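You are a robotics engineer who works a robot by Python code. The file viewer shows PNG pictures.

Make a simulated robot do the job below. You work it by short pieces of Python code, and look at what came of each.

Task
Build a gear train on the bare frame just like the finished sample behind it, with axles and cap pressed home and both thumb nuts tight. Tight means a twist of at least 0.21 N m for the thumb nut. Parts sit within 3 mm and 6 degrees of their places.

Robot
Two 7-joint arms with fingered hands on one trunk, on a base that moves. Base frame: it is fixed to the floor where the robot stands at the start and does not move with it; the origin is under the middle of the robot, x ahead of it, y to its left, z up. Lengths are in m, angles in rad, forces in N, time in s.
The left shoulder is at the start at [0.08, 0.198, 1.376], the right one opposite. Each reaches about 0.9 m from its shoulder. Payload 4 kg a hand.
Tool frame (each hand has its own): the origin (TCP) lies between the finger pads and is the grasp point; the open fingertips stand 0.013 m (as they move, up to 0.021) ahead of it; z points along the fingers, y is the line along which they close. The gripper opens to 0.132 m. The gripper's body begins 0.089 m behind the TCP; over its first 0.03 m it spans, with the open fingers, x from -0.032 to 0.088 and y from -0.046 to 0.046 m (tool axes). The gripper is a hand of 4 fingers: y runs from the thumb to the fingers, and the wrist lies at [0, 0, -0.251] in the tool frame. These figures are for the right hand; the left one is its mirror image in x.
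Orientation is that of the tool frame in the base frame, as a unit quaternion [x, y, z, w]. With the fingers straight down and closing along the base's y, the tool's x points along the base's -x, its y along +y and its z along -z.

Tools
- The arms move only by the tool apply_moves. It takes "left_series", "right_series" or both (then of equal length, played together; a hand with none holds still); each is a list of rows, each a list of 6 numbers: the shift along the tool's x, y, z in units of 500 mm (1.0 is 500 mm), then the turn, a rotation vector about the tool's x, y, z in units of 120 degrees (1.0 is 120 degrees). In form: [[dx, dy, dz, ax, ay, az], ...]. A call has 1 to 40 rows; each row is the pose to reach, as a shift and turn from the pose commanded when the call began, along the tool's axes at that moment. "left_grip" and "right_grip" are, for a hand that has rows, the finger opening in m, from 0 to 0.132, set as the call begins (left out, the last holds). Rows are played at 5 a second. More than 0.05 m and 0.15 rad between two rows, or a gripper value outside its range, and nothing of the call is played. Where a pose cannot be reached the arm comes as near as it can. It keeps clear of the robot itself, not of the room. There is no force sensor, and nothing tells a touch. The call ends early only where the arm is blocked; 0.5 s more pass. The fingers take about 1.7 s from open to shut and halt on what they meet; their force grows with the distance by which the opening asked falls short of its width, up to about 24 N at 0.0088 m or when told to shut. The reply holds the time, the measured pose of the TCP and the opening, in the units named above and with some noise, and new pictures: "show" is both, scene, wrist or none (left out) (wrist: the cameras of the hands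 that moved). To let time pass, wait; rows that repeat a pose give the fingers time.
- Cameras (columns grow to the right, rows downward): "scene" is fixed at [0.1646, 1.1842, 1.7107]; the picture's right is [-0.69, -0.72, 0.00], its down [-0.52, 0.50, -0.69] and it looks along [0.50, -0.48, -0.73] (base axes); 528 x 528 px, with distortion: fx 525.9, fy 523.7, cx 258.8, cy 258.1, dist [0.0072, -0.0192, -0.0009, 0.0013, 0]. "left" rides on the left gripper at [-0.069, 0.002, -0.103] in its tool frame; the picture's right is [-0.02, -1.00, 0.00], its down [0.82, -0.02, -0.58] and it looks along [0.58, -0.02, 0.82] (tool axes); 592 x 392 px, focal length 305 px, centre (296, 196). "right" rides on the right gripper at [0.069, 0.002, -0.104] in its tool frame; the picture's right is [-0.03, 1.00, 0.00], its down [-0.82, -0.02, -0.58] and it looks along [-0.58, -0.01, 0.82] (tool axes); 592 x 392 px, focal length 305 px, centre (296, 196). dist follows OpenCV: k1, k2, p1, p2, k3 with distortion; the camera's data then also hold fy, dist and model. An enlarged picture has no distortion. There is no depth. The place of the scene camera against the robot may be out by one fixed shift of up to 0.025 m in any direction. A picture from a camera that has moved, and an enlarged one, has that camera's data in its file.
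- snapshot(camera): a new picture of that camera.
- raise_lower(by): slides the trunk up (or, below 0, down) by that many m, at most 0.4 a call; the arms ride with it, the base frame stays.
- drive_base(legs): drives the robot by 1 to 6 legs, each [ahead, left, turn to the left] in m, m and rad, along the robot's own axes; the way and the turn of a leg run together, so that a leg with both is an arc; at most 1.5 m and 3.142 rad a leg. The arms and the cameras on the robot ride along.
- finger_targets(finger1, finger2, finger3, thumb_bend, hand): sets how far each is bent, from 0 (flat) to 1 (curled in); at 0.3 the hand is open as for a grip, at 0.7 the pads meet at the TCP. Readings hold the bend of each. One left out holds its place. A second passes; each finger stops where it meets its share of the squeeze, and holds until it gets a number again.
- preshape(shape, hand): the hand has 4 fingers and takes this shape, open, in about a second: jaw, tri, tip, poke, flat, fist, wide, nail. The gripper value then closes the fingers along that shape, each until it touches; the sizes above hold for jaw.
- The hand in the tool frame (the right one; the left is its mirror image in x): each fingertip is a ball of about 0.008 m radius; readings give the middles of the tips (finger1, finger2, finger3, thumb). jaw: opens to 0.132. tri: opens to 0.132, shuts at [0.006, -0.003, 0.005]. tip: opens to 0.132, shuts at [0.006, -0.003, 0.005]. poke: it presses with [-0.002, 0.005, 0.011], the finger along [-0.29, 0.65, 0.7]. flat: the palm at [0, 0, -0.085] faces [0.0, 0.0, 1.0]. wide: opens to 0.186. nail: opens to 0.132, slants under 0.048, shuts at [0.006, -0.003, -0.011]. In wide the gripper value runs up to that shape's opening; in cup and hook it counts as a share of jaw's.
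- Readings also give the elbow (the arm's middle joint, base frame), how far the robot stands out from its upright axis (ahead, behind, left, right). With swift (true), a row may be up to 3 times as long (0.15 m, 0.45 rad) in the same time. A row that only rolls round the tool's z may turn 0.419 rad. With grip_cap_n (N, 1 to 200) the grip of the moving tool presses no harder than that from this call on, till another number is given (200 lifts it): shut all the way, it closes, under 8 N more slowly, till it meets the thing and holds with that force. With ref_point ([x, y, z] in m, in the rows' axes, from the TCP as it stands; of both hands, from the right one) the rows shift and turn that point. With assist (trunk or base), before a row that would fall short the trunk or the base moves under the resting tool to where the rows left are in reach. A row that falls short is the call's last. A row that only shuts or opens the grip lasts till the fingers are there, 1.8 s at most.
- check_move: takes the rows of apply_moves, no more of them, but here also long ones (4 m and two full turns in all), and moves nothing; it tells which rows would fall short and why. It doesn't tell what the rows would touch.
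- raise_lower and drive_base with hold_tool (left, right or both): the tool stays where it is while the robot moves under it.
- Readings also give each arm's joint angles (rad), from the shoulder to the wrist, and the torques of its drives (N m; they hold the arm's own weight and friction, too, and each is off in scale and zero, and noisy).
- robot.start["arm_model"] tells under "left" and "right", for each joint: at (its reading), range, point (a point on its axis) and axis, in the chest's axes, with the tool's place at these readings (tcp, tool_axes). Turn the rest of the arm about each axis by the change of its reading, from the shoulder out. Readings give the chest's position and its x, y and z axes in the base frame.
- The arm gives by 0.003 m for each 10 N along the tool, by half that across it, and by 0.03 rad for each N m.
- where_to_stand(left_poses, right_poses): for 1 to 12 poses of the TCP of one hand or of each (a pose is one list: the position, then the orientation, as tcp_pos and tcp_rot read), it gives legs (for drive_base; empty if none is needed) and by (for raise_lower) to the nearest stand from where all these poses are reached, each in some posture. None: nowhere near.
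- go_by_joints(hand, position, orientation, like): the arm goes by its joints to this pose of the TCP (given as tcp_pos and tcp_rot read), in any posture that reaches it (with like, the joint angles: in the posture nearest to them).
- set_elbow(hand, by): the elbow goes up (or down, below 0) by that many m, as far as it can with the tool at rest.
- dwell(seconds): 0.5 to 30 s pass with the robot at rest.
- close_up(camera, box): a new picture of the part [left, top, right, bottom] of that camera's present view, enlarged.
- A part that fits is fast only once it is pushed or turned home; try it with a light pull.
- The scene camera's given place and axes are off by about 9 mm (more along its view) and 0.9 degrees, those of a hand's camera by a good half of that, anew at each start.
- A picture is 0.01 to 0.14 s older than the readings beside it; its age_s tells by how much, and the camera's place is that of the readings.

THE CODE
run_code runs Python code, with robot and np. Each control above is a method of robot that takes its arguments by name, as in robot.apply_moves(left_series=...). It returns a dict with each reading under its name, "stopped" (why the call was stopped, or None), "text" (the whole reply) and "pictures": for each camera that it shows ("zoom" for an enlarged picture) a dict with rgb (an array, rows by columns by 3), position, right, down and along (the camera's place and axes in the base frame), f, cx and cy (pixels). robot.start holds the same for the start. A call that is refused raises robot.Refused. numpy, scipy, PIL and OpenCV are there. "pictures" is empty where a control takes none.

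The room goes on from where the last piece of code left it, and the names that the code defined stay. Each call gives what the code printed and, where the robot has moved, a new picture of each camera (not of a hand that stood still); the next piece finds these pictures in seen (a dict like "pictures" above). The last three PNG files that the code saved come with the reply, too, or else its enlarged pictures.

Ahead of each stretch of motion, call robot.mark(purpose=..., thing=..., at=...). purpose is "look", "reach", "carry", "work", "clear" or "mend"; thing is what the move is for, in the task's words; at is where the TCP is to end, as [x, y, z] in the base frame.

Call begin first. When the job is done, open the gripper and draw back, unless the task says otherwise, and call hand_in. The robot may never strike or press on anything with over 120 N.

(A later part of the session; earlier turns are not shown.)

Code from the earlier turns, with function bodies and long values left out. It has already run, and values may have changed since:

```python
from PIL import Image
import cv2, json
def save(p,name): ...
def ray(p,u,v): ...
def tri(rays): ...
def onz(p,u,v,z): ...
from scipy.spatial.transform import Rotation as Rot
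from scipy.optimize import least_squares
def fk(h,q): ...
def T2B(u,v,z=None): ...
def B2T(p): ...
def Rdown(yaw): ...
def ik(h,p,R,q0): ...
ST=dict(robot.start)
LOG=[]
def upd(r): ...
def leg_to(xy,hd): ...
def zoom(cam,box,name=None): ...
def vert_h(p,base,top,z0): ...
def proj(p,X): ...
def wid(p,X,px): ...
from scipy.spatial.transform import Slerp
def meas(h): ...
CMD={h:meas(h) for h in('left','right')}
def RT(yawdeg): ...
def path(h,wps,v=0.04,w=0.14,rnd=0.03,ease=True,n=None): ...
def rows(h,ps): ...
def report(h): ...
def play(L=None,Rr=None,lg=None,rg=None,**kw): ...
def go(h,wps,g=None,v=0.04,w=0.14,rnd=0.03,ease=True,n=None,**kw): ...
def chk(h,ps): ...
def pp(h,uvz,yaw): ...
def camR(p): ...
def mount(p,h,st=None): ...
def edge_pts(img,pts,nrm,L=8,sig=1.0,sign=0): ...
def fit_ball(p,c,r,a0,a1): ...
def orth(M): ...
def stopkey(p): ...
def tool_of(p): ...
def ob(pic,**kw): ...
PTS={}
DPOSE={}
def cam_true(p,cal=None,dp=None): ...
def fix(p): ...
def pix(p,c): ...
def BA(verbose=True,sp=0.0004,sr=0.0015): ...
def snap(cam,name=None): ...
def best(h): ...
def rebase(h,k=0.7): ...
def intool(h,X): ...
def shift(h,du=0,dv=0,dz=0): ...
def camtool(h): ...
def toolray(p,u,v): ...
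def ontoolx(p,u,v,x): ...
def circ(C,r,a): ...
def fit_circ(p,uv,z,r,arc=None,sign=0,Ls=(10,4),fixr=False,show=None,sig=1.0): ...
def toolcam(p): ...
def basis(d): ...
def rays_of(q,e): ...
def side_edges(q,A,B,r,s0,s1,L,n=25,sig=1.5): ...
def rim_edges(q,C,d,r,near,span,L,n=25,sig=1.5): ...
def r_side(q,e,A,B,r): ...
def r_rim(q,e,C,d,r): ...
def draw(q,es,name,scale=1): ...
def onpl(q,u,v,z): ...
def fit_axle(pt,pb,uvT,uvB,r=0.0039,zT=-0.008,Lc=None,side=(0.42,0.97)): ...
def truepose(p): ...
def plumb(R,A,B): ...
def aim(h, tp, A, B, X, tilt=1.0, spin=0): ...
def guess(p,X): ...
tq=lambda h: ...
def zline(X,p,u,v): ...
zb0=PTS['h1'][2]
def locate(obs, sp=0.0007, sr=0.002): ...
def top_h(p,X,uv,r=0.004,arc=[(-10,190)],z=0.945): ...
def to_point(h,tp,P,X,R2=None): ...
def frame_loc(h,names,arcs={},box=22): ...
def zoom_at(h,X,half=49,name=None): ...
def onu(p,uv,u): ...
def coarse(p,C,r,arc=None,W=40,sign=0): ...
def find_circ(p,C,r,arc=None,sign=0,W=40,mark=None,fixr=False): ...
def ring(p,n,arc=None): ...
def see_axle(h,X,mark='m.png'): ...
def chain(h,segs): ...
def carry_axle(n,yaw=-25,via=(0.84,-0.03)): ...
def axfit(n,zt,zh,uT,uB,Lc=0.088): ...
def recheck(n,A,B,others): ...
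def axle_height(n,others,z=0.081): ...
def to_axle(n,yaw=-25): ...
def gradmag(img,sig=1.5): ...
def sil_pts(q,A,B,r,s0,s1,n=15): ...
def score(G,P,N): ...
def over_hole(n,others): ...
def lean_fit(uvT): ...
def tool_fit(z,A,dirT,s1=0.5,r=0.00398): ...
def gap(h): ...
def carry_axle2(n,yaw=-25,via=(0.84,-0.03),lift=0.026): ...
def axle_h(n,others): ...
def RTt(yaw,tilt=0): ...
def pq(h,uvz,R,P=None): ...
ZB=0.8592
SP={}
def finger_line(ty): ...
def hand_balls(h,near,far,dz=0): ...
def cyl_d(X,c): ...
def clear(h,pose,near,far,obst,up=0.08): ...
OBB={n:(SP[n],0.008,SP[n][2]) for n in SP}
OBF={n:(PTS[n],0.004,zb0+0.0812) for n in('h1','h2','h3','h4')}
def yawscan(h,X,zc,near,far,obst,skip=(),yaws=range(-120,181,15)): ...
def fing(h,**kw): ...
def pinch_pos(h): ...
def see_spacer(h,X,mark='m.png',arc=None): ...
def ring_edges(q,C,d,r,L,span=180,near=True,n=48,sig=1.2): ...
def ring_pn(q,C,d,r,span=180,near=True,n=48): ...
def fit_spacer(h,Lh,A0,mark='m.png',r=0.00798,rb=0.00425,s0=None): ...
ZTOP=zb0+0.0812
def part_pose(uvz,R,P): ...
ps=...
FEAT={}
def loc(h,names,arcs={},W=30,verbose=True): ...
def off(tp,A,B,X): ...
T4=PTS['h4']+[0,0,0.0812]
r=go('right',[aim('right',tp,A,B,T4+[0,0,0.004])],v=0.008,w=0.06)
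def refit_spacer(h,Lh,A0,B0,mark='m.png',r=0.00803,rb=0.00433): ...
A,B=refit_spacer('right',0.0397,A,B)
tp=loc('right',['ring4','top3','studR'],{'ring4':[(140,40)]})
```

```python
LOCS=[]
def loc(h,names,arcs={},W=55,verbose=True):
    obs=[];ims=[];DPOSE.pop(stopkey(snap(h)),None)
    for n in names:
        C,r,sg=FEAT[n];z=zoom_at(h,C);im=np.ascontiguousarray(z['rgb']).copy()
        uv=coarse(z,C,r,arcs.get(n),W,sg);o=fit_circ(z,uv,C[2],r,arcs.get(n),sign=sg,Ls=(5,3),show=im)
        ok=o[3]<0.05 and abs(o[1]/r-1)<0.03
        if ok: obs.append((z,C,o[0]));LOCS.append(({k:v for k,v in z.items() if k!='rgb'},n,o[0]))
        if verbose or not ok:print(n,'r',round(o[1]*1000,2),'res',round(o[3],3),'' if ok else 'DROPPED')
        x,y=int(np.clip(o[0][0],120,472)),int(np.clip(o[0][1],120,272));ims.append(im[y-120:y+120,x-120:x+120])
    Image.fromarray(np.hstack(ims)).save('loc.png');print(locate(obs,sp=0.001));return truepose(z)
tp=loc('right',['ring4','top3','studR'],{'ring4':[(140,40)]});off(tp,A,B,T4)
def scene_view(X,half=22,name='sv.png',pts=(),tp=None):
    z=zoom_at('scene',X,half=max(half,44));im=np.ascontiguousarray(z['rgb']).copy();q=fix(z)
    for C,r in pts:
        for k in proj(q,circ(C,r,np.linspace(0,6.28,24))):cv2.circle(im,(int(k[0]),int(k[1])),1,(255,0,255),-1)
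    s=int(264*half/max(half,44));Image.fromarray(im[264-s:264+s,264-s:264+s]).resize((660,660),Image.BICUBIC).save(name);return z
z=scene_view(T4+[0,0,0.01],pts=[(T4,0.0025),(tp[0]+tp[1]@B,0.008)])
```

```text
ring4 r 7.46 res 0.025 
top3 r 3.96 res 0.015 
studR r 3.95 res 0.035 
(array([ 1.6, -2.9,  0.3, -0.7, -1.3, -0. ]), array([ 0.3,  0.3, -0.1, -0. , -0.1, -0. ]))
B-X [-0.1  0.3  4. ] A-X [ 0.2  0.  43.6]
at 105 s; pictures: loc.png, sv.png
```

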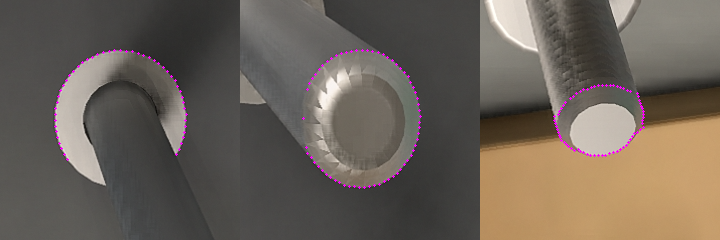

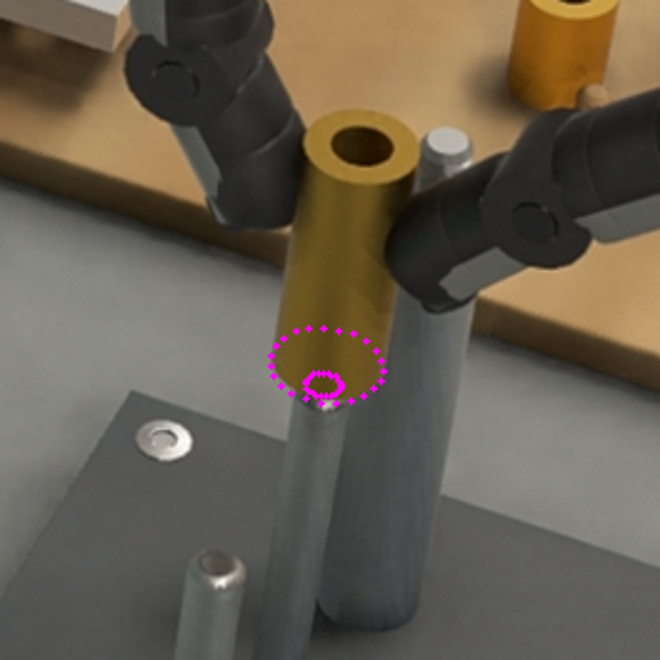

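```python
t0=np.array(ST['right_joint torques'])
r=go('right',[aim('right',tp,A,B,T4+[0,0,-0.014],tilt=0)],v=0.005,ease=False);print(np.array(ST['right_joint torques'])-t0,r['right_fingertips'])
A,B=refit_spacer('right',0.0397,A,B)
tp=loc('right',['ring4','top3','studR'],{'ring4':[(140,40)]},verbose=False);off(tp,A,B,T4)
```

```text
right T [0.7727 0.2299 0.967 ] err mm [-0.   1.6 -0.5] rot [-0.002  0.007 -0.003] w 0.0117 bend [0.63, 0.36, 0.36, 0.69] q [-0.363, -0.241, 0.862, 1.515, 1.983, 2.618, 2.388]
[ 0.22 -0.31 -0.27  0.58  0.02  0.01  0.02] [[0.0181, 0.0185, 0.0071], [-0.0177, 0.0646, 0.0047], [-0.0182, -0.0636, 0.0046], [0.0187, -0.0084, 0.0042]]
A [ 0.0184  0.0074 -0.0062] B [0.0191 0.0007 0.033 ] tilt deg [ 1.  -9.8] res 0.4
(array([ 0.2, -1.7, -0.3, -0.6, -0.2, -0.9]), array([-0. ,  0.3,  0.1, -0. , -0.2, -0.1]))
B-X [ -0.5  -0.1 -14.2] A-X [-0.4 -0.1 25.5]
at 106 s; pictures: scene, right, m.png, loc.png
```

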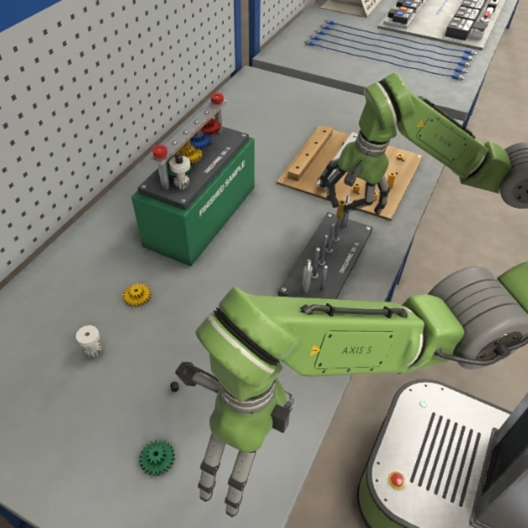

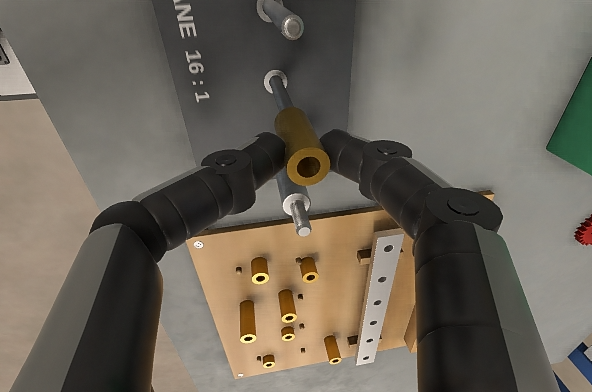

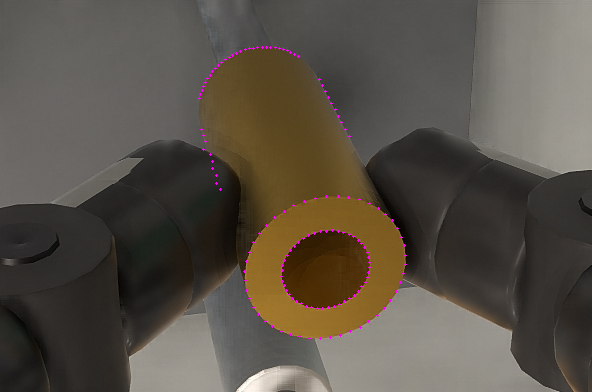

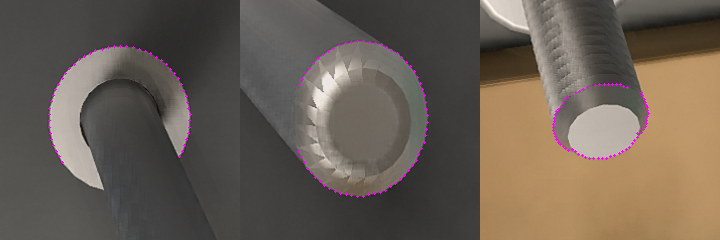

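```python
w=aim('right',tp,A,B,PTS['h4']+[0,0,0.0007],tilt=0);print(clear('right',w,0.024,0.065,{k:v for k,v in OBF.items() if k!='h4'}))
r=go('right',[w],v=0.014);print(np.array(ST['right_joint torques'])-t0,r['right_fingertips'])
robot.mark(purpose='clear',thing='39 mm spacer',at=shift('right',0,0,0.07)[0].tolist())
r=fing('right',finger1=0.61,thumb_bend=0.62)
del OBB['XLb'];OBF['sp4']=(PTS['h4'],0.008,zb0+0.04)
for n in ('La','Lb','Ma','Mb','Sa','Sb'):
    zc=max(SP[n][2]-0.008,ZB+0.0075);print(n,[(y,float(d)) for y,d,_ in yawscan('right',SP[n],zc,0.022,0.065,{**OBB,**OBF},[n],range(-130,61,10))])
```

```text
(np.float64(19.2), 'studR')
right T [0.7747 0.2312 0.9006] err mm [ 1.6  2.8 -0.6] rot [ 0.001  0.001 -0.004] w 0.0117 bend [0.63, 0.36, 0.36, 0.69] q [-0.363, -0.171, 0.579, 1.587, 2.21, 2.321, 2.623]
[-0.18 -0.74 -1.1   1.    0.04 -0.05  0.01] [[0.0181, 0.0185, 0.0071], [-0.0177, 0.0646, 0.0047], [-0.0182, -0.0636, 0.0046], [0.0187, -0.0084, 0.0042]]
right tips [[0.0182, 0.023, 0.0064], [-0.0177, 0.0646, 0.0047], [-0.0182, -0.0636, 0.0046], [0.0194, -0.0206, 0.0052]] [0.61, 0.36, 0.36, 0.61] 108.8
La [(-130, 8.8), (-120, 8.1), (-110, 2.6), (-100, -3.4), (-90, -8.5), (-80, -11.0), (-70, -8.8), (-60, -3.8), (-50, 2.1), (-40, 5.1), (-30, 4.0), (-20, 4.8), (-10, 8.6), (0, 5.8), (10, 7.8), (20, 13.5), (30, 11.8), (40, 3.0), (50, -2.6), (60, 0.5)]
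Lb [(-130, 2.9), (-120, 1.3), (-110, -3.7), (-100, -7.1), (-90, -5.3), (-80, 0.1), (-70, 2.2), (-60, 3.6), (-50, 3.0), (-40, -0.1), (-30, -5.2), (-20, -7.1), (-10, -7.1), (0, -7.1), (10, -2.0), (20, -7.1), (30, -6.6), (40, -1.0), (50, 2.9), (60, 1.3)]
Ma [(-130, -7.3), (-120, -4.4), (-110, 0.2), (-100, -1.3), (-90, -2.3), (-80, -2.3), (-70, -2.0), (-60, -4.3), (-50, -13.6), (-40, -10.4), (-30, 1.2), (-20, -0.4), (-10, -7.0), (0, -5.0), (10, -0.6), (20, 4.6), (30, 5.3), (40, 8.2), (50, 6.6), (60, 2.9)]
Mb [(-130, -0.3), (-120, -0.2), (-110, 0.2), (-100, -3.1), (-90, -10.0), (-80, -14.7), (-70, -16.3), (-60, -17.1), (-50, -17.1), (-40, -14.3), (-30, -9.9), (-20, -2.1), (-10, 1.5), (0, 6.8), (10, 5.3), (20, -1.8), (30, -9.4), (40, -14.0), (50, -17.1), (60, -16.7)]
Sa [(-130, -2.9), (-120, -3.3), (-110, -2.5), (-100, -0.8), (-90, 1.4), (-80, 3.9), (-70, 6.4), (-60, 3.2), (-50, -5.0), (-40, -2.8), (-30, 7.3), (-20, 10.4), (-10, -0.5), (0, -7.1), (10, -5.2), (20, 3.0), (30, 0.6), (40, -5.1), (50, -2.9), (60, -3.3)]
Sb [(-130, 8.2), (-120, 8.2), (-110, -1.8), (-100, -12.3), (-90, -12.0), (-80, -5.1), (-70, -6.5), (-60, -6.5), (-50, -6.4), (-40, -1.2), (-30, 2.3), (-20, 5.6), (-10, 8.2), (0, 7.9), (10, -3.7), (20, -12.1), (30, -16.7), (40, -6.0), (50, -2.3), (60, -13.5)]
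at 109 s; pictures: scene, right
```

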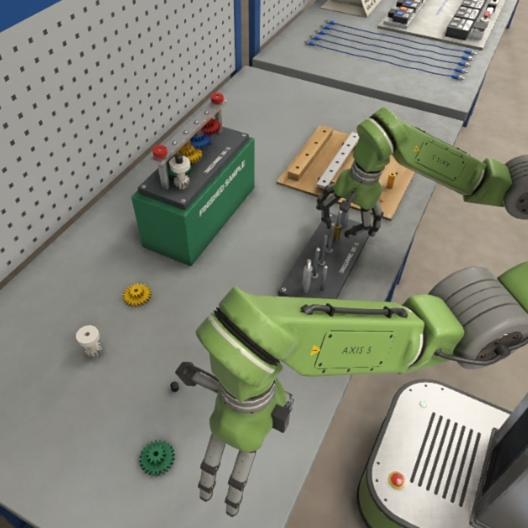

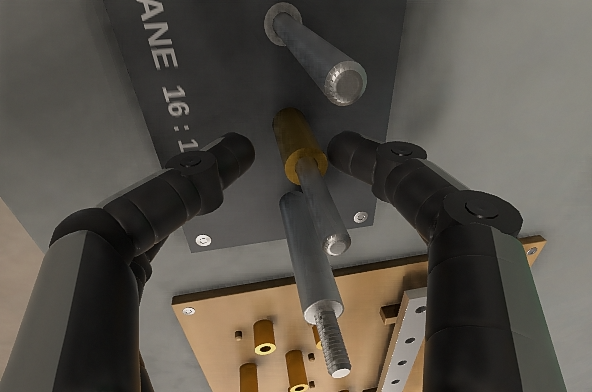

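```python
def reach_spacer(n,yw,depth,thing,zup=0.978,via=None):
    h='right';S=B2T(SP[n]);p=pinch_pos(h)
    robot.mark(purpose='reach',thing=thing,at=pq(h,(S[0],S[1],S[2]-depth),RT(yw))[0].tolist())
    wps=[shift(h,0,0,zup+0.012-p[2])]+[pq(h,(0.5*(p[0]+S[0]),0.14,zup+0.008),RT(via if via is not None else 0.5*(yw-90))),pq(h,(S[0],S[1],0.95),RT(yw)),pq(h,(S[0],S[1],max(S[2]+0.02,0.912)),RT(yw))]
    ps=path(h,wps,rnd=0.02);r=play(Rr=ps)
    tp,C=see_spacer(h,SP[n]);G=np.array([0.0183,0.0003,0.005-depth])
    r=go(h,[to_point(h,tp,G,C)],v=0.014)
    return see_spacer(h,C)
rebase('right',0.5)
tp,C=reach_spacer('La',-122,0.010,'29 mm spacer')
```

```text
right T [ 0.7663 -0.0007  0.9168] err mm [ 0.8 -1.2 -0.2] rot [-0.    -0.003  0.004] w 0.0292 bend [0.61, 0.36, 0.36, 0.61] q [0.269, -0.147, 0.738, 1.405, 2.035, 2.651, 2.316]
spacer r 0.008 res 0.018 in tool [ 0.0194 -0.0013  0.0287] vs map [0.7 1.1 0. ]
right T [0.7659 0.0018 0.8831] err mm [ 1.3 -0.5 -0.2] rot [-0.002 -0.001  0.004] w 0.0292 bend [0.61, 0.36, 0.36, 0.61] q [0.264, -0.106, 0.586, 1.452, 2.157, 2.501, 2.443]
spacer r 0.00795 res 0.016 in tool [ 0.0187  0.0011 -0.0058] vs map [0.1 2.1 0. ]
at 113 s; pictures: scene, right, m.png
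```

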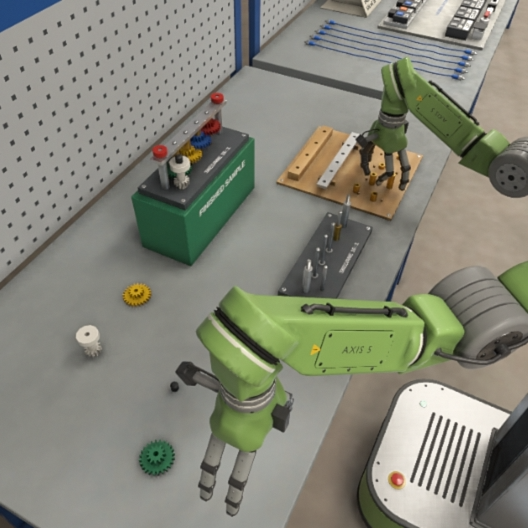

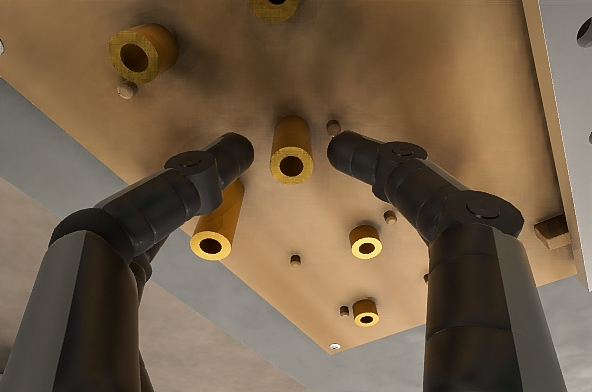

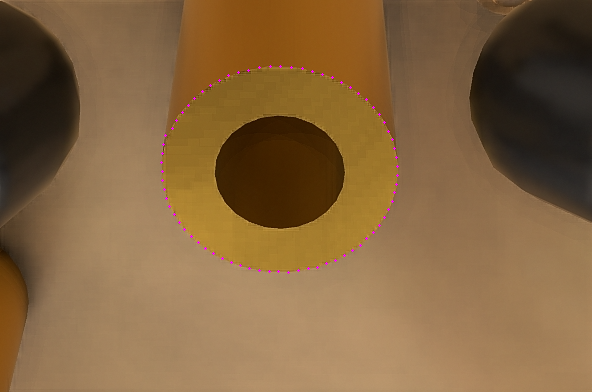

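```python
r=fing('right',finger1=0.69,thumb_bend=0.67);print(gap('right'))
A,B=refit_spacer('right',0.0297,np.array([0.0187,0.001,-0.0058]),np.array([0.0187,0.001,0.0239]))
```

```text
right tips [[0.0178, 0.0155, 0.006], [-0.0177, 0.0646, 0.0047], [-0.0182, -0.0636, 0.0046], [0.0181, -0.0138, 0.0057]] [0.65, 0.36, 0.36, 0.67] 114.2
0.0293
A [ 0.0182  0.0006 -0.0053] B [0.0178 0.0013 0.0244] tilt deg [-0.7  1.4] res 0.45
at 114 s; pictures: scene, right, m.png
```

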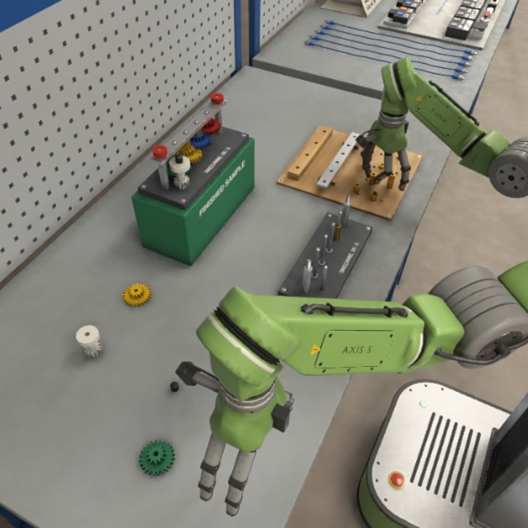

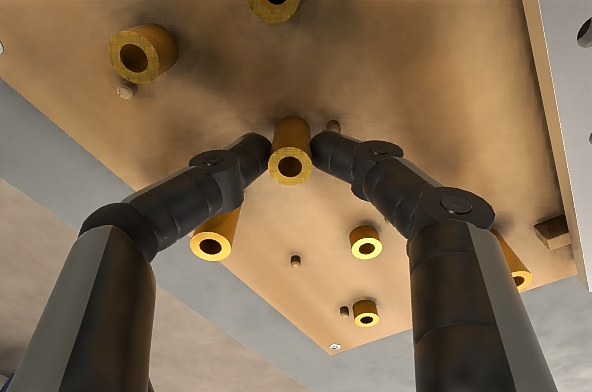

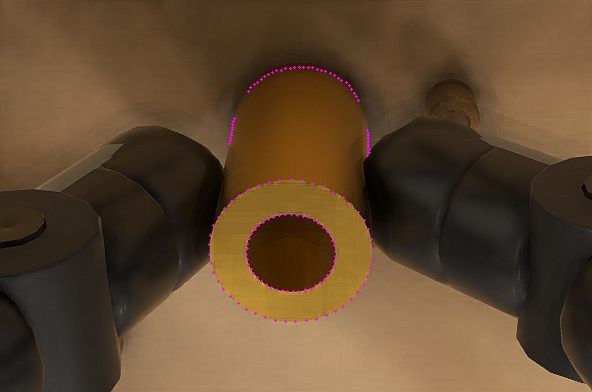

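```python
def carry_spacer(n,Lh,A,B,thing,seat,yaw=-90,hover=0.008,via=None):
    h='right';rebase(h,0.6);H=B2T(PTS[n]);Rp=RT(yaw);p=B2T(CMD[h][0]+CMD[h][1]@B)
    robot.mark(purpose='carry',thing=thing,at=part_pose((H[0],H[1],zb0+seat),Rp,B)[0].tolist())
    Rm=Slerp([0,1],Rot.from_matrix(np.array([CMD[h][1],Rp])))(0.6).as_matrix()
    ps=chain(h,[(lambda:[shift(h,0,0,0.012)],dict(n=2,ease=False)),(lambda:[shift(h,0,0,0.05),part_pose((0.5*(p[0]+H[0]),0.13,0.972),Rm,B),part_pose((H[0],H[1]-0.01,0.974),Rp,B),part_pose((H[0],H[1],ZTOP+hover),Rp,B)],dict(v=0.035,rnd=0.02))])
    r=play(Rr=ps);print(gap(h),r['right_fingertips'])
    return refit_spacer(h,Lh,A,B)
A,B=carry_spacer('h3',0.0297,A,B,'29 mm spacer onto third axle',0)
T3=PTS['h3']+[0,0,0.0812]
tp=loc('right',['ring3','top2','studR'],{'ring3':[(140,40)]});off(tp,A,B,T3)
```

```text
right T [0.7764 0.2698 0.9803] err mm [-0.4 -0.4 -0.7] rot [-0.003 -0.    -0.002] w 0.0123 bend [0.66, 0.36, 0.36, 0.67] q [-0.407, -0.131, 1.054, 1.133, 1.868, 2.836, 2.272]
0.0267 [[0.0183, 0.0143, 0.0064], [-0.0177, 0.0646, 0.0047], [-0.0182, -0.0636, 0.0046], [0.0178, -0.0124, 0.0059]]
A [ 0.0184  0.0006 -0.0059] B [0.0185 0.0007 0.0238] tilt deg [0.2 0.2] res 0.41
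ring3 r 7.49 res 0.025 
top2 r 3.98 res 0.016 
studR r 3.98 res 0.052 DROPPED
(array([-0.6, -0.3,  0.1, -0.3,  0.6, -0.2]), array([-0.2,  0. ,  0.1, -0. ]))
B-X [-1.3 -0.5  8.6] A-X [-1.4 -0.6 38.3]
at 118 s; pictures: scene, right, m.png, loc.png
```

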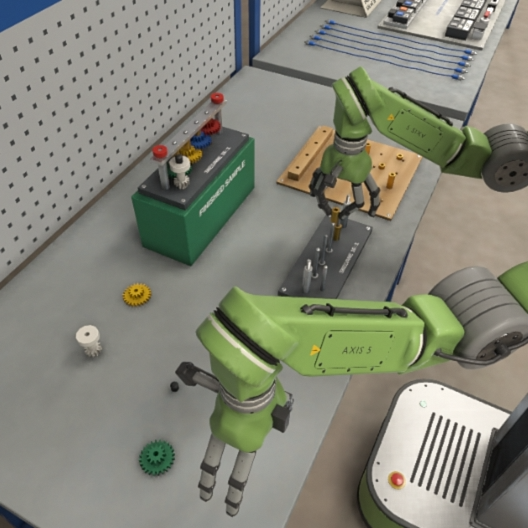

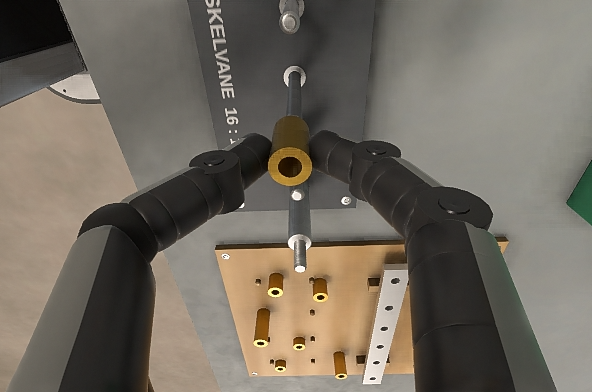

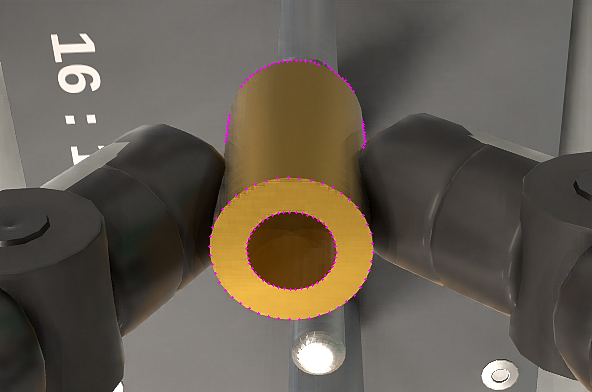

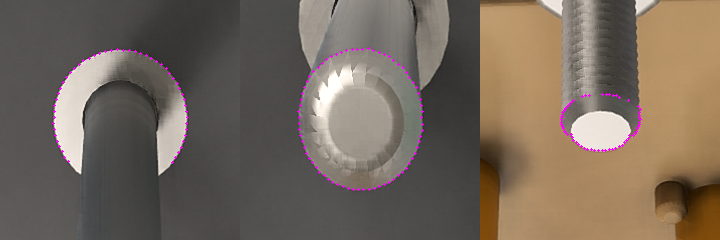

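```python
def thread(h,tp,A,B,T,depth=0.010):
    w1=aim(h,tp,A,B,T+[0,0,0.003]);w2=aim(h,tp,A,B,T+[0,0,-depth])
    ps=chain(h,[([w1],dict(v=0.004,ease=False)),([w2],dict(v=0.005,ease=False))])
    return play(Rr=ps) if h=='right' else play(L=ps)
def seat_spacer(n,Lh,tp,A,B,seat,feats,arcs,thing):
    h='right';T=PTS[n]+[0,0,0.0812];thread(h,tp,A,B,T)
    A2,B2=refit_spacer(h,Lh,A,B);tp=loc(h,feats,arcs,verbose=False);off(tp,A2,B2,T)
    X=tp[0]+tp[1]@B2
    if X[2]>T[2]-0.006 or np.linalg.norm((X-T)[:2])>0.0015: print('NOT IN');return False
    w=aim(h,tp,A2,B2,PTS[n]+[0,0,seat+0.0008],tilt=0);print(clear(h,w,0.022,0.065,{k:v for k,v in OBF.items() if k!=n}))
    r=go(h,[w],v=0.016);print(r['right_fingertips'])
    robot.mark(purpose='clear',thing=thing,at=shift(h,0,0,0.07)[0].tolist())
    fing(h,finger1=0.615,thumb_bend=0.615);return True
ok=seat_spacer('h3',0.0297,tp,A,B,0,['ring3','top2'],{'ring3':[(140,40)]},'29 mm spacer')
del OBB['La'];OBF['sp3']=(PTS['h3'],0.008,zb0+0.03)
for n in ('Ma','Mb','Sa','Sb'):
    zc=max(SP[n][2]-0.008,ZB+0.0075);print(n,[(y,float(d)) for y,d,_ in yawscan('right',SP[n],zc,0.022,0.065,{**OBB,**OBF},[n],range(-160,61,10))])
```

```text
right T [0.7782 0.2692 0.9623] err mm [ 0.  -1.4 -0.1] rot [ 0.001 -0.003 -0.002] w 0.0123 bend [0.66, 0.36, 0.36, 0.67] q [-0.403, -0.096, 0.937, 1.199, 1.918, 2.78, 2.321]
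A [ 0.018   0.0006 -0.0059] B [0.0195 0.0006 0.0238] tilt deg [2.9 0. ] res 0.38
(array([ 0.6, -2. ,  0.3, -0.3,  0. , -0.1]), array([-0. ,  0.1,  0. ,  0. ]))
B-X [ 0.1 -0.2 -8.8] A-X [ 0.1 -1.6 20.9]
(np.float64(29.1), 'h2')
right T [0.7775 0.2692 0.8913] err mm [-0.6 -1.6  0.6] rot [-0.001 -0.002 -0.001] w 0.0123 bend [0.66, 0.36, 0.36, 0.67] q [-0.405, 0.009, 0.569, 1.342, 2.164, 2.487, 2.571]
[[0.0183, 0.0143, 0.0064], [-0.0177, 0.0646, 0.0047], [-0.0182, -0.0636, 0.0046], [0.0178, -0.0124, 0.0059]]
right tips [[0.0176, 0.0223, 0.0047], [-0.0177, 0.0646, 0.0047], [-0.0182, -0.0636, 0.0046], [0.0184, -0.0226, 0.0051]] [0.61, 0.36, 0.36, 0.61] 122.0
Ma [(-160, -10.8), (-150, 0.8), (-140, 10.4), (-130, 5.7), (-120, -2.3), (-110, 0.2), (-100, -1.3), (-90, -2.3), (-80, -2.3), (-70, -2.0), (-60, -4.3), (-50, -13.6), (-40, -10.4), (-30, 1.2), (-20, 6.4), (-10, 7.0), (0, -1.9), (10, -0.6), (20, 10.4), (30, 13.4), (40, 8.2), (50, 6.6), (60, 2.9)]
Mb [(-160, 3.7), (-150, 2.5), (-140, 1.8), (-130, -0.3), (-120, -0.2), (-110, 0.2), (-100, -3.1), (-90, -10.0), (-80, -14.7), (-70, -16.3), (-60, -17.1), (-50, -17.1), (-40, -14.3), (-30, -9.9), (-20, 1.1), (-10, 8.8), (0, 7.0), (10, 5.3), (20, -1.8), (30, -9.4), (40, -14.0), (50, -17.1), (60, -16.7)]
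Sa [(-160, 3.0), (-150, 0.6), (-140, -1.5), (-130, -2.9), (-120, -3.3), (-110, -2.5), (-100, -0.8), (-90, 1.4), (-80, 3.9), (-70, 6.4), (-60, 3.2), (-50, -5.0), (-40, -2.8), (-30, 7.3), (-20, 10.4), (-10, -0.5), (0, -7.1), (10, -5.2), (20, 3.0), (30, 0.6), (40, -5.1), (50, -2.9), (60, -3.3)]
Sb [(-160, 2.3), (-150, 14.3), (-140, 10.8), (-130, 8.2), (-120, 8.2), (-110, -1.8), (-100, -12.3), (-90, -12.0), (-80, -5.1), (-70, -6.5), (-60, -6.5), (-50, -6.4), (-40, -1.2), (-30, 2.3), (-20, 5.6), (-10, 8.2), (0, 7.9), (10, -3.7), (20, -12.1), (30, -12.1), (40, -1.2), (50, -2.3), (60, -13.5)]
at 122 s; pictures: scene, right, m.png, loc.png
```

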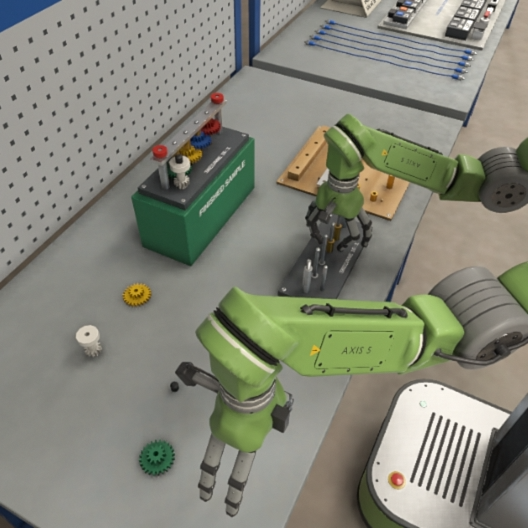

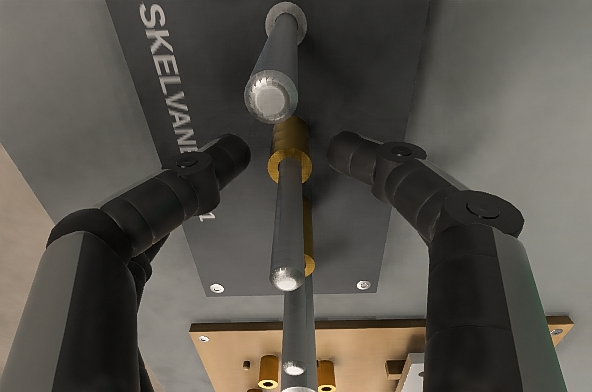

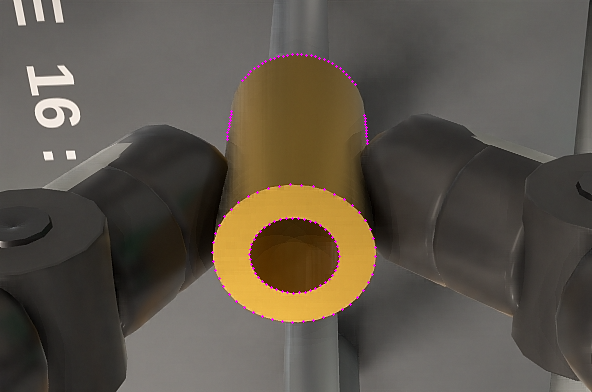

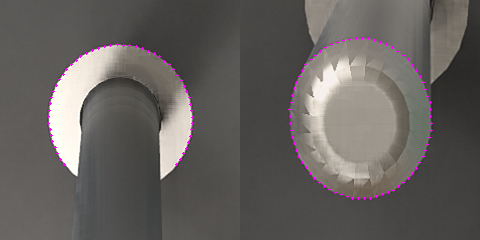

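```python
rebase('right',0.5)
tp,C=reach_spacer('Ma',-15,0.008,'19 mm spacer')
```

```text
right T [0.7693 0.0654 0.918 ] err mm [ 0.5 -2.4  1. ] rot [-0.004 -0.002  0.003] w 0.0308 bend [0.61, 0.36, 0.36, 0.61] q [0.094, -0.417, 1.223, 1.052, 2.257, 2.358, 0.85]
spacer r 0.00796 res 0.02 in tool [0.0184 0.0023 0.0383] vs map [-0.6  0.6  0. ]
right T [0.7692 0.0702 0.8756] err mm [-0.1  0.7 -0. ] rot [-0.004 -0.002  0.003] w 0.0308 bend [0.61, 0.36, 0.36, 0.61] q [0.086, -0.37, 1.079, 1.07, 2.349, 2.218, 0.949]
spacer r 0.00805 res 0.018 in tool [ 0.0177 -0.0008 -0.0025] vs map [1.2 0.1 0. ]
at 127 s; pictures: scene, right, m.png
```

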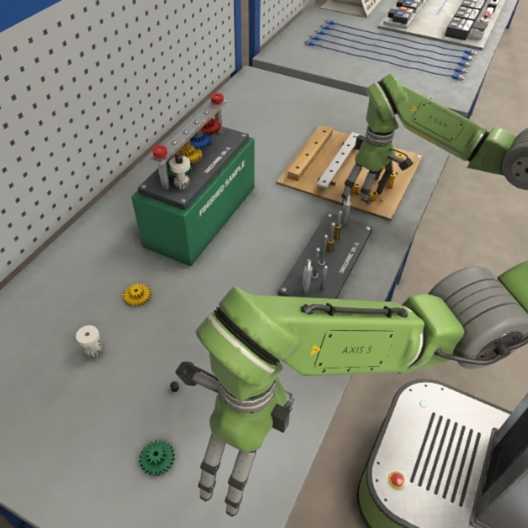

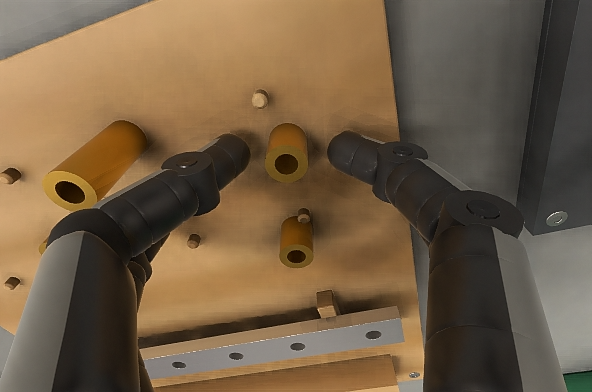

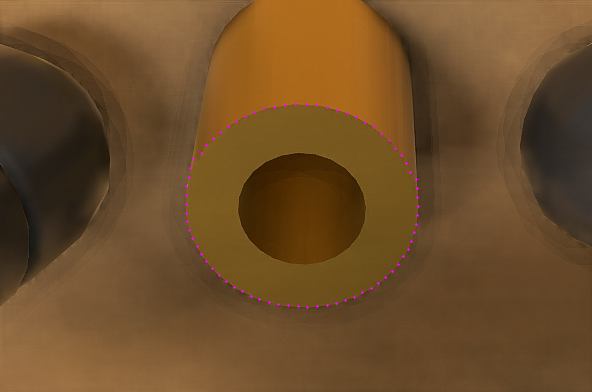

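```python
r=fing('right',finger1=0.69,thumb_bend=0.666);print(gap('right'))
A,B=refit_spacer('right',0.0197,np.array([0.0178,0.0,-0.0025]),np.array([0.0178,0.0,0.0172]))
A,B=carry_spacer('h2',0.0197,A,B,'19 mm spacer onto second axle',0,yaw=-80)
T2_=PTS['h2']+[0,0,0.0812]
tp=loc('right',['ring2','top1','top3'],{'ring2':[(140,40)]});off(tp,A,B,T2_)
```

```text
right tips [[0.0177, 0.0152, 0.0061], [-0.0177, 0.0646, 0.0047], [-0.0182, -0.0636, 0.0046], [0.0178, -0.0145, 0.0052]] [0.65, 0.36, 0.36, 0.66] 128.1
0.0297
A [ 0.018  -0.     -0.0029] B [0.0182 0.0005 0.0168] tilt deg [0.8 1.5] res 0.41
right T [0.7804 0.3108 0.9727] err mm [ 0.1 -0.2 -0.6] rot [ 0.003  0.005 -0.   ] w 0.0133 bend [0.66, 0.36, 0.36, 0.66] q [-0.483, 0.012, 0.878, 1.166, 1.869, 2.84, 2.171]
0.0288 [[0.0178, 0.0143, 0.0062], [-0.0177, 0.0646, 0.0047], [-0.0182, -0.0636, 0.0046], [0.0178, -0.0145, 0.0052]]
A [ 0.0177 -0.0005 -0.0027] B [ 0.0179 -0.0005  0.017 ] tilt deg [ 0.6 -0.2] res 0.39
ring2 r 7.48 res 0.024 
top1 r 3.98 res 0.014 
top3 r 3.98 res 0.03 
(array([ 0.7, -1.1, -0. ,  0.3,  0.2,  1.1]), array([-0. , -0.2, -0.2,  0.1,  0.3,  0.1]))
B-X [-1.3 -2.   8.3] A-X [-1.1 -2.3 28. ]
at 132 s; pictures: scene, right, m.png, loc.png
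```

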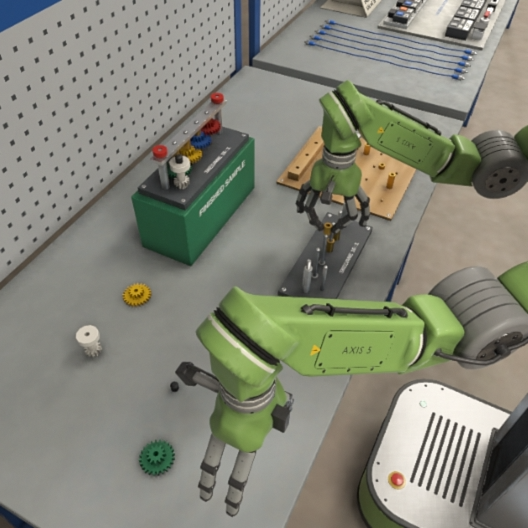

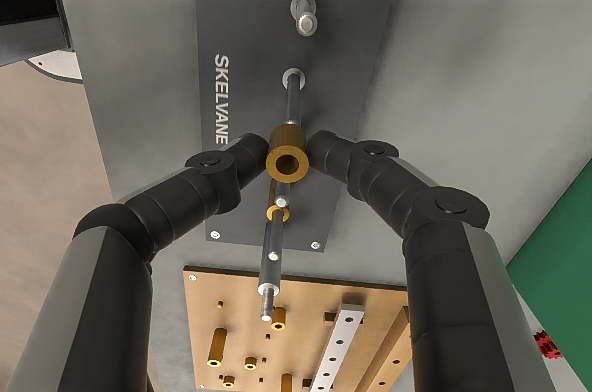

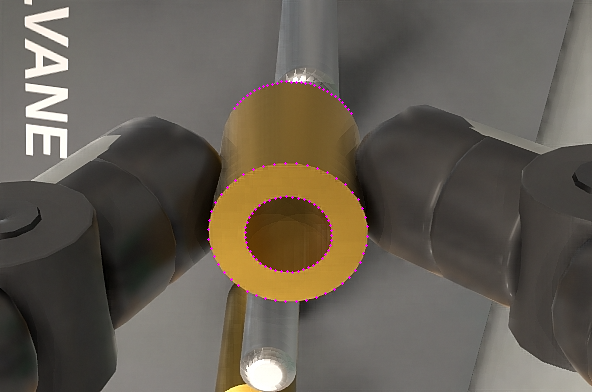

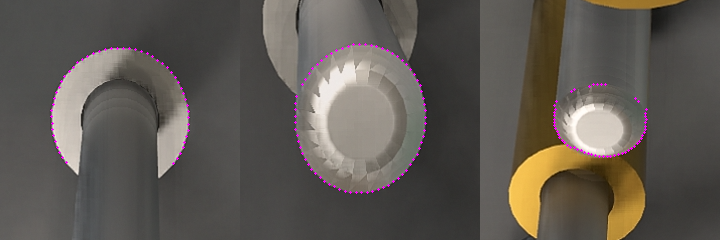

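```python
def seat_spacer(n,Lh,tp,A,B,seat,feats,arcs,thing,depth=0.008):
    h='right';T=PTS[n]+[0,0,0.0812]
    if np.linalg.norm((tp[0]+tp[1]@B-T)[:2])>0.0009:
        go(h,[aim(h,tp,A,B,T+[0,0,0.003])],v=0.004,ease=False)
        tp=loc(h,feats,arcs,verbose=False);off(tp,A,B,T)
    e=(tp[0]+tp[1]@B-T)*[1,1,0]
    w1=aim(h,tp,A,B,T+0.2*e+[0,0,0.001],tilt=0);w2=aim(h,tp,A,B,T+0.2*e+[0,0,-depth],tilt=0)
    play(Rr=chain(h,[([w1],dict(v=0.004,ease=False)),([w2],dict(v=0.005,ease=False))]))
    A2,B2=refit_spacer(h,Lh,A,B);tp=loc(h,feats,arcs,verbose=False);off(tp,A2,B2,T)
    X=tp[0]+tp[1]@B2
    if X[2]>T[2]-0.6*depth or np.linalg.norm((X-T)[:2])>0.0015: print('NOT IN');return False
    M=(A2+B2)/2;w=to_point(h,tp,M,PTS[n]+[0,0,seat+0.0008+Lh/2]);print(clear(h,w,0.022,0.065,{k:v for k,v in OBF.items() if k!=n}))
    r=go(h,[w],v=0.016);print(r['right_fingertips'])
    robot.mark(purpose='clear',thing=thing,at=shift(h,0,0,0.07)[0].tolist())
    fing(h,finger1=0.615,thumb_bend=0.615);return True
ok=seat_spacer('h2',0.0197,tp,A,B,0,['ring2','top1','top3'],{'ring2':[(140,40)]},'19 mm spacer')
del OBB['Ma'];OBF['sp2']=(PTS['h2'],0.008,zb0+0.02)
for n in ('Sa','Sb'):
    zc=ZB+0.007;print(n,[(y,float(d),k) for y,d,k in yawscan('right',SP[n],zc,0.022,0.065,{**OBB,**OBF},[n],range(-130,11,10))])
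print([(y,float(d),k) for y,d,k in yawscan('right',PTS['h1'],zb0+0.007,0.022,0.065,OBF,['h1'],range(-100,-40,10))])
```

```text
right T [0.7814 0.3128 0.9671] err mm [ 0.  -0.5 -1.2] rot [-0.     0.     0.001] w 0.0133 bend [0.66, 0.36, 0.36, 0.66] q [-0.496, 0.026, 0.833, 1.194, 1.876, 2.81, 2.201]
(array([ 0.3, -1.1,  0.1, -1.1, -0.2,  0.6]), array([-0.1,  0.3, -0.1, -0.1,  0.2, -0. ]))
B-X [ 0.1 -0.6  2.5] A-X [ 0.1 -0.6 22.2]
right T [0.7816 0.3139 0.9591] err mm [0.3 0.2 1.3] rot [-0.     0.     0.002] w 0.0133 bend [0.66, 0.36, 0.36, 0.66] q [-0.499, 0.045, 0.768, 1.23, 1.908, 2.775, 2.238]
A [ 0.0178 -0.0005 -0.0028] B [ 0.0174 -0.0005  0.0169] tilt deg [-1.3 -0.1] res 0.38
(array([-0.2, -1. ,  0.7,  0.2, -0.7,  0.3]), array([ 0.3,  0. , -0.1, -0. , -0.1,  0.1]))
B-X [-0.3  0.3 -6.9] A-X [-0.5  1.  12.8]
(np.float64(19.7), 'studL')
right T [0.7819 0.3121 0.8835] err mm [ 0.2 -1.  -0.8] rot [-0.     0.     0.002] w 0.013 bend [0.66, 0.36, 0.36, 0.66] q [-0.496, 0.138, 0.421, 1.347, 2.185, 2.443, 2.512]
[[0.0178, 0.0143, 0.0062], [-0.0177, 0.0646, 0.0047], [-0.0182, -0.0636, 0.0046], [0.0176, -0.014, 0.0043]]
right tips [[0.0183, 0.0207, 0.0054], [-0.0177, 0.0646, 0.0047], [-0.0182, -0.0636, 0.0046], [0.0183, -0.0231, 0.0054]] [0.62, 0.36, 0.36, 0.61] 137.5
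Sa [(-130, -3.1, 'peg5'), (-120, -3.5, 'peg5'), (-110, -2.6, 'peg5'), (-100, -0.9, 'peg5'), (-90, 1.4, 'peg5'), (-80, 3.8, 'peg5'), (-70, 6.4, 'peg5'), (-60, 3.2, 'Lb'), (-50, -5.0, 'Lb'), (-40, -2.8, 'Lb'), (-30, 7.3, 'Lb'), (-20, 10.4, 'peg1'), (-10, -0.6, 'peg1'), (0, -7.1, 'Sb'), (10, -5.5, 'Sb')]
Sb [(-130, 8.0, 'peg0'), (-120, 8.2, 'peg1'), (-110, -1.8, 'Lb'), (-100, -12.6, 'Lb'), (-90, -12.0, 'Lb'), (-80, -5.4, 'peg1'), (-70, -7.0, 'peg1'), (-60, -7.0, 'peg1'), (-50, -6.6, 'Sa'), (-40, -1.2, 'peg1'), (-30, 2.2, 'peg1'), (-20, 5.6, 'peg1'), (-10, 8.1, 'peg0'), (0, 7.9, 'peg2'), (10, -3.8, 'peg2')]
[(-100, 7.0, 'studL'), (-90, 7.0, 'studL'), (-80, 7.0, 'studL'), (-70, 7.0, 'studL'), (-60, 8.4, 'h2'), (-50, 3.3, 'h2')]
at 138 s; pictures: scene, right, m.png, loc.png
```

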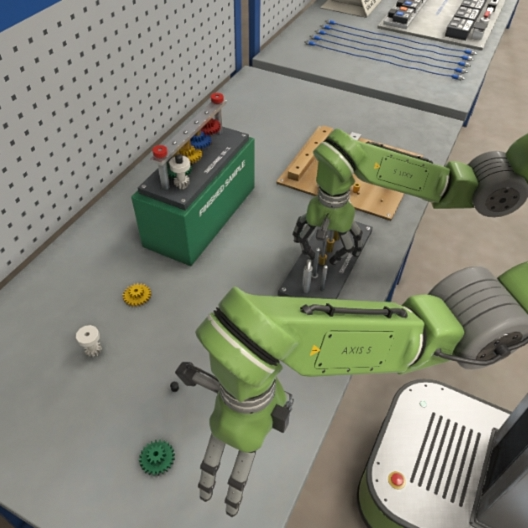

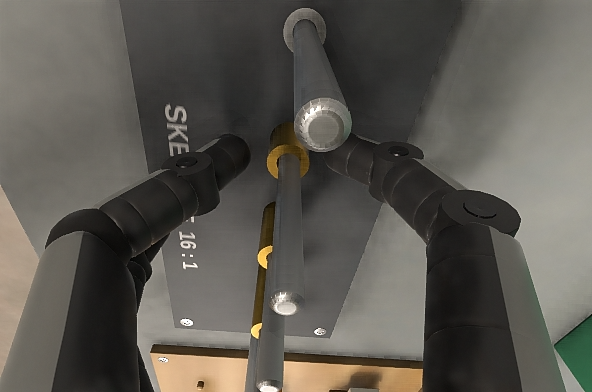

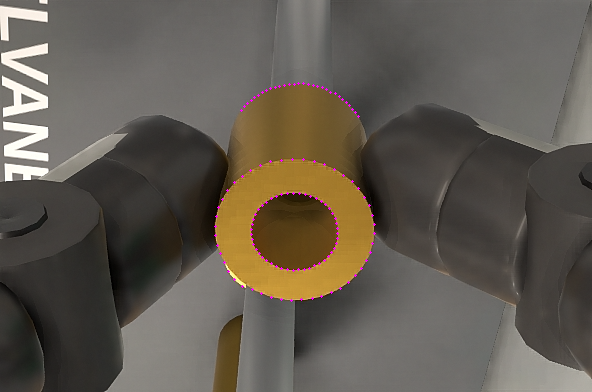

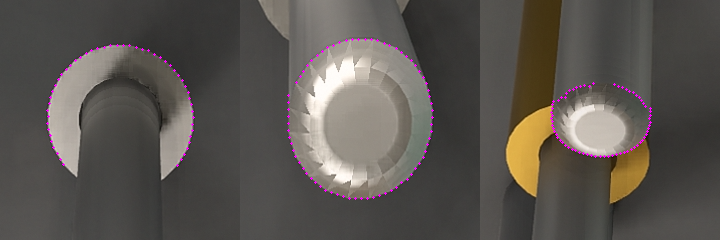

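```python
rebase('right',0.5)
tp,C=reach_spacer('Sa',-24,0.0018,'9 mm spacer');print(ST['right_joint torques'],LOG[-2]['right_joint torques'],ST['right_fingertips'])
```

```text
right T [ 0.7612 -0.1258  0.9144] err mm [-0.8 -1.  -2.6] rot [ 0.     0.002 -0.   ] w 0.0304 bend [0.61, 0.36, 0.36, 0.61] q [0.55, -0.138, 1.082, 0.881, 2.297, 2.309, 0.59]
spacer r 0.00799 res 0.022 in tool [0.0174 0.0018 0.0472] vs map [0.4 0.7 0. ]
right T [ 0.7641 -0.1248  0.8724] err mm [ 0.8 -1.  -0.6] rot [ 0.     0.002 -0.   ] w 0.0299 bend [0.61, 0.36, 0.36, 0.61] q [0.545, -0.099, 0.942, 0.897, 2.388, 2.164, 0.686]
spacer r 0.00804 res 0.015 in tool [ 0.0184 -0.0003  0.0048] vs map [ 0.9 -2.1  0. ]
[-0.02, 12.23, 15.15, 5.6, 0.05, 0.05, 0.03] [-0.16, 12.93, 16.25, 6.2, 0.0, -0.04, 0.06] [[0.0181, 0.0222, 0.0048], [-0.0177, 0.0646, 0.0047], [-0.0182, -0.0636, 0.0046], [0.0183, -0.0231, 0.0054]]
at 144 s; pictures: scene, right, m.png
```

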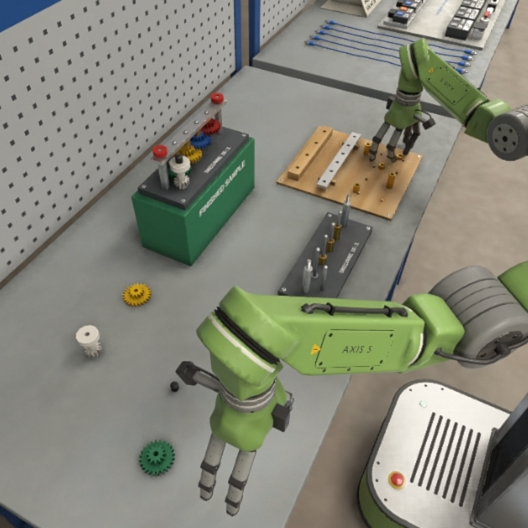

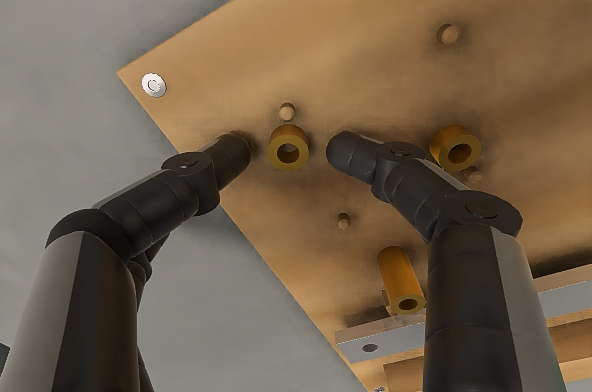

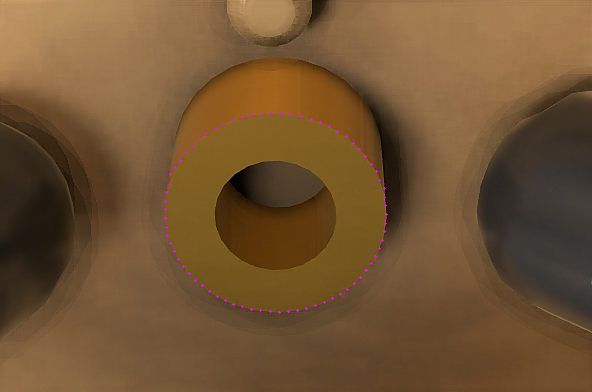

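```python
t0=np.array(ST['right_joint torques'])
r=go('right',[shift('right',0,0,-0.0028)],n=1);print(np.array(ST['right_joint torques'])-t0,r['right_fingertips'])
A,B=refit_spacer('right',0.0097,np.array([0.0184,0.0,0.003]),np.array([0.0184,0.0,0.0127]))
```

```text
right T [ 0.7641 -0.1245  0.8719] err mm [ 0.8 -0.7  1.7] rot [-0.002  0.004 -0.002] w 0.0309 bend [0.61, 0.36, 0.36, 0.61] q [0.545, -0.094, 0.937, 0.894, 2.391, 2.161, 0.689]
[ 0.81 -0.5  -2.18 -1.41 -0.22 -0.35 -0.04] [[0.018, 0.0231, 0.0049], [-0.0177, 0.0646, 0.0047], [-0.0182, -0.0636, 0.0046], [0.0195, -0.0223, 0.0049]]
A [ 0.0187 -0.0005  0.0034] B [ 0.0188 -0.0005  0.0131] tilt deg [0.5 0.1] res 0.43
at 144 s; pictures: scene, m.png
```

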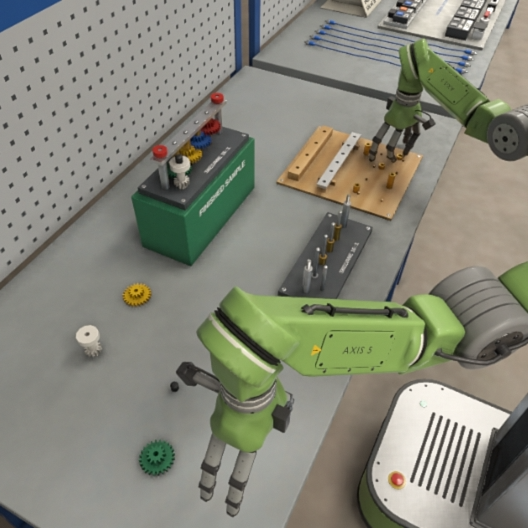

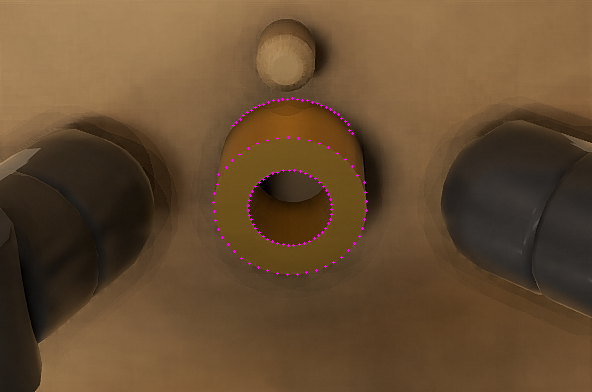

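```python
r=go('right',[shift('right',0,0,0.0018)],n=1)
r=fing('right',finger1=0.69,thumb_bend=0.666);print(gap('right'))
A,B=refit_spacer('right',0.0097,A,B)
```

```text
right T [ 0.7641 -0.1245  0.8722] err mm [ 0.8 -0.7  0.2] rot [0.002 0.004 0.002] w 0.0301 bend [0.61, 0.36, 0.36, 0.62] q [0.546, -0.098, 0.941, 0.895, 2.389, 2.166, 0.684]
right tips [[0.0186, 0.0207, 0.0067], [-0.0177, 0.0646, 0.0047], [-0.0182, -0.0636, 0.0046], [0.0179, -0.0201, 0.0068]] [0.62, 0.36, 0.36, 0.64] 146.1
0.0408
A [0.0185 0.0009 0.0046] B [0.0186 0.0009 0.0143] tilt deg [0.4 0.3] res 0.39
at 146 s; pictures: scene, right, m.png
```

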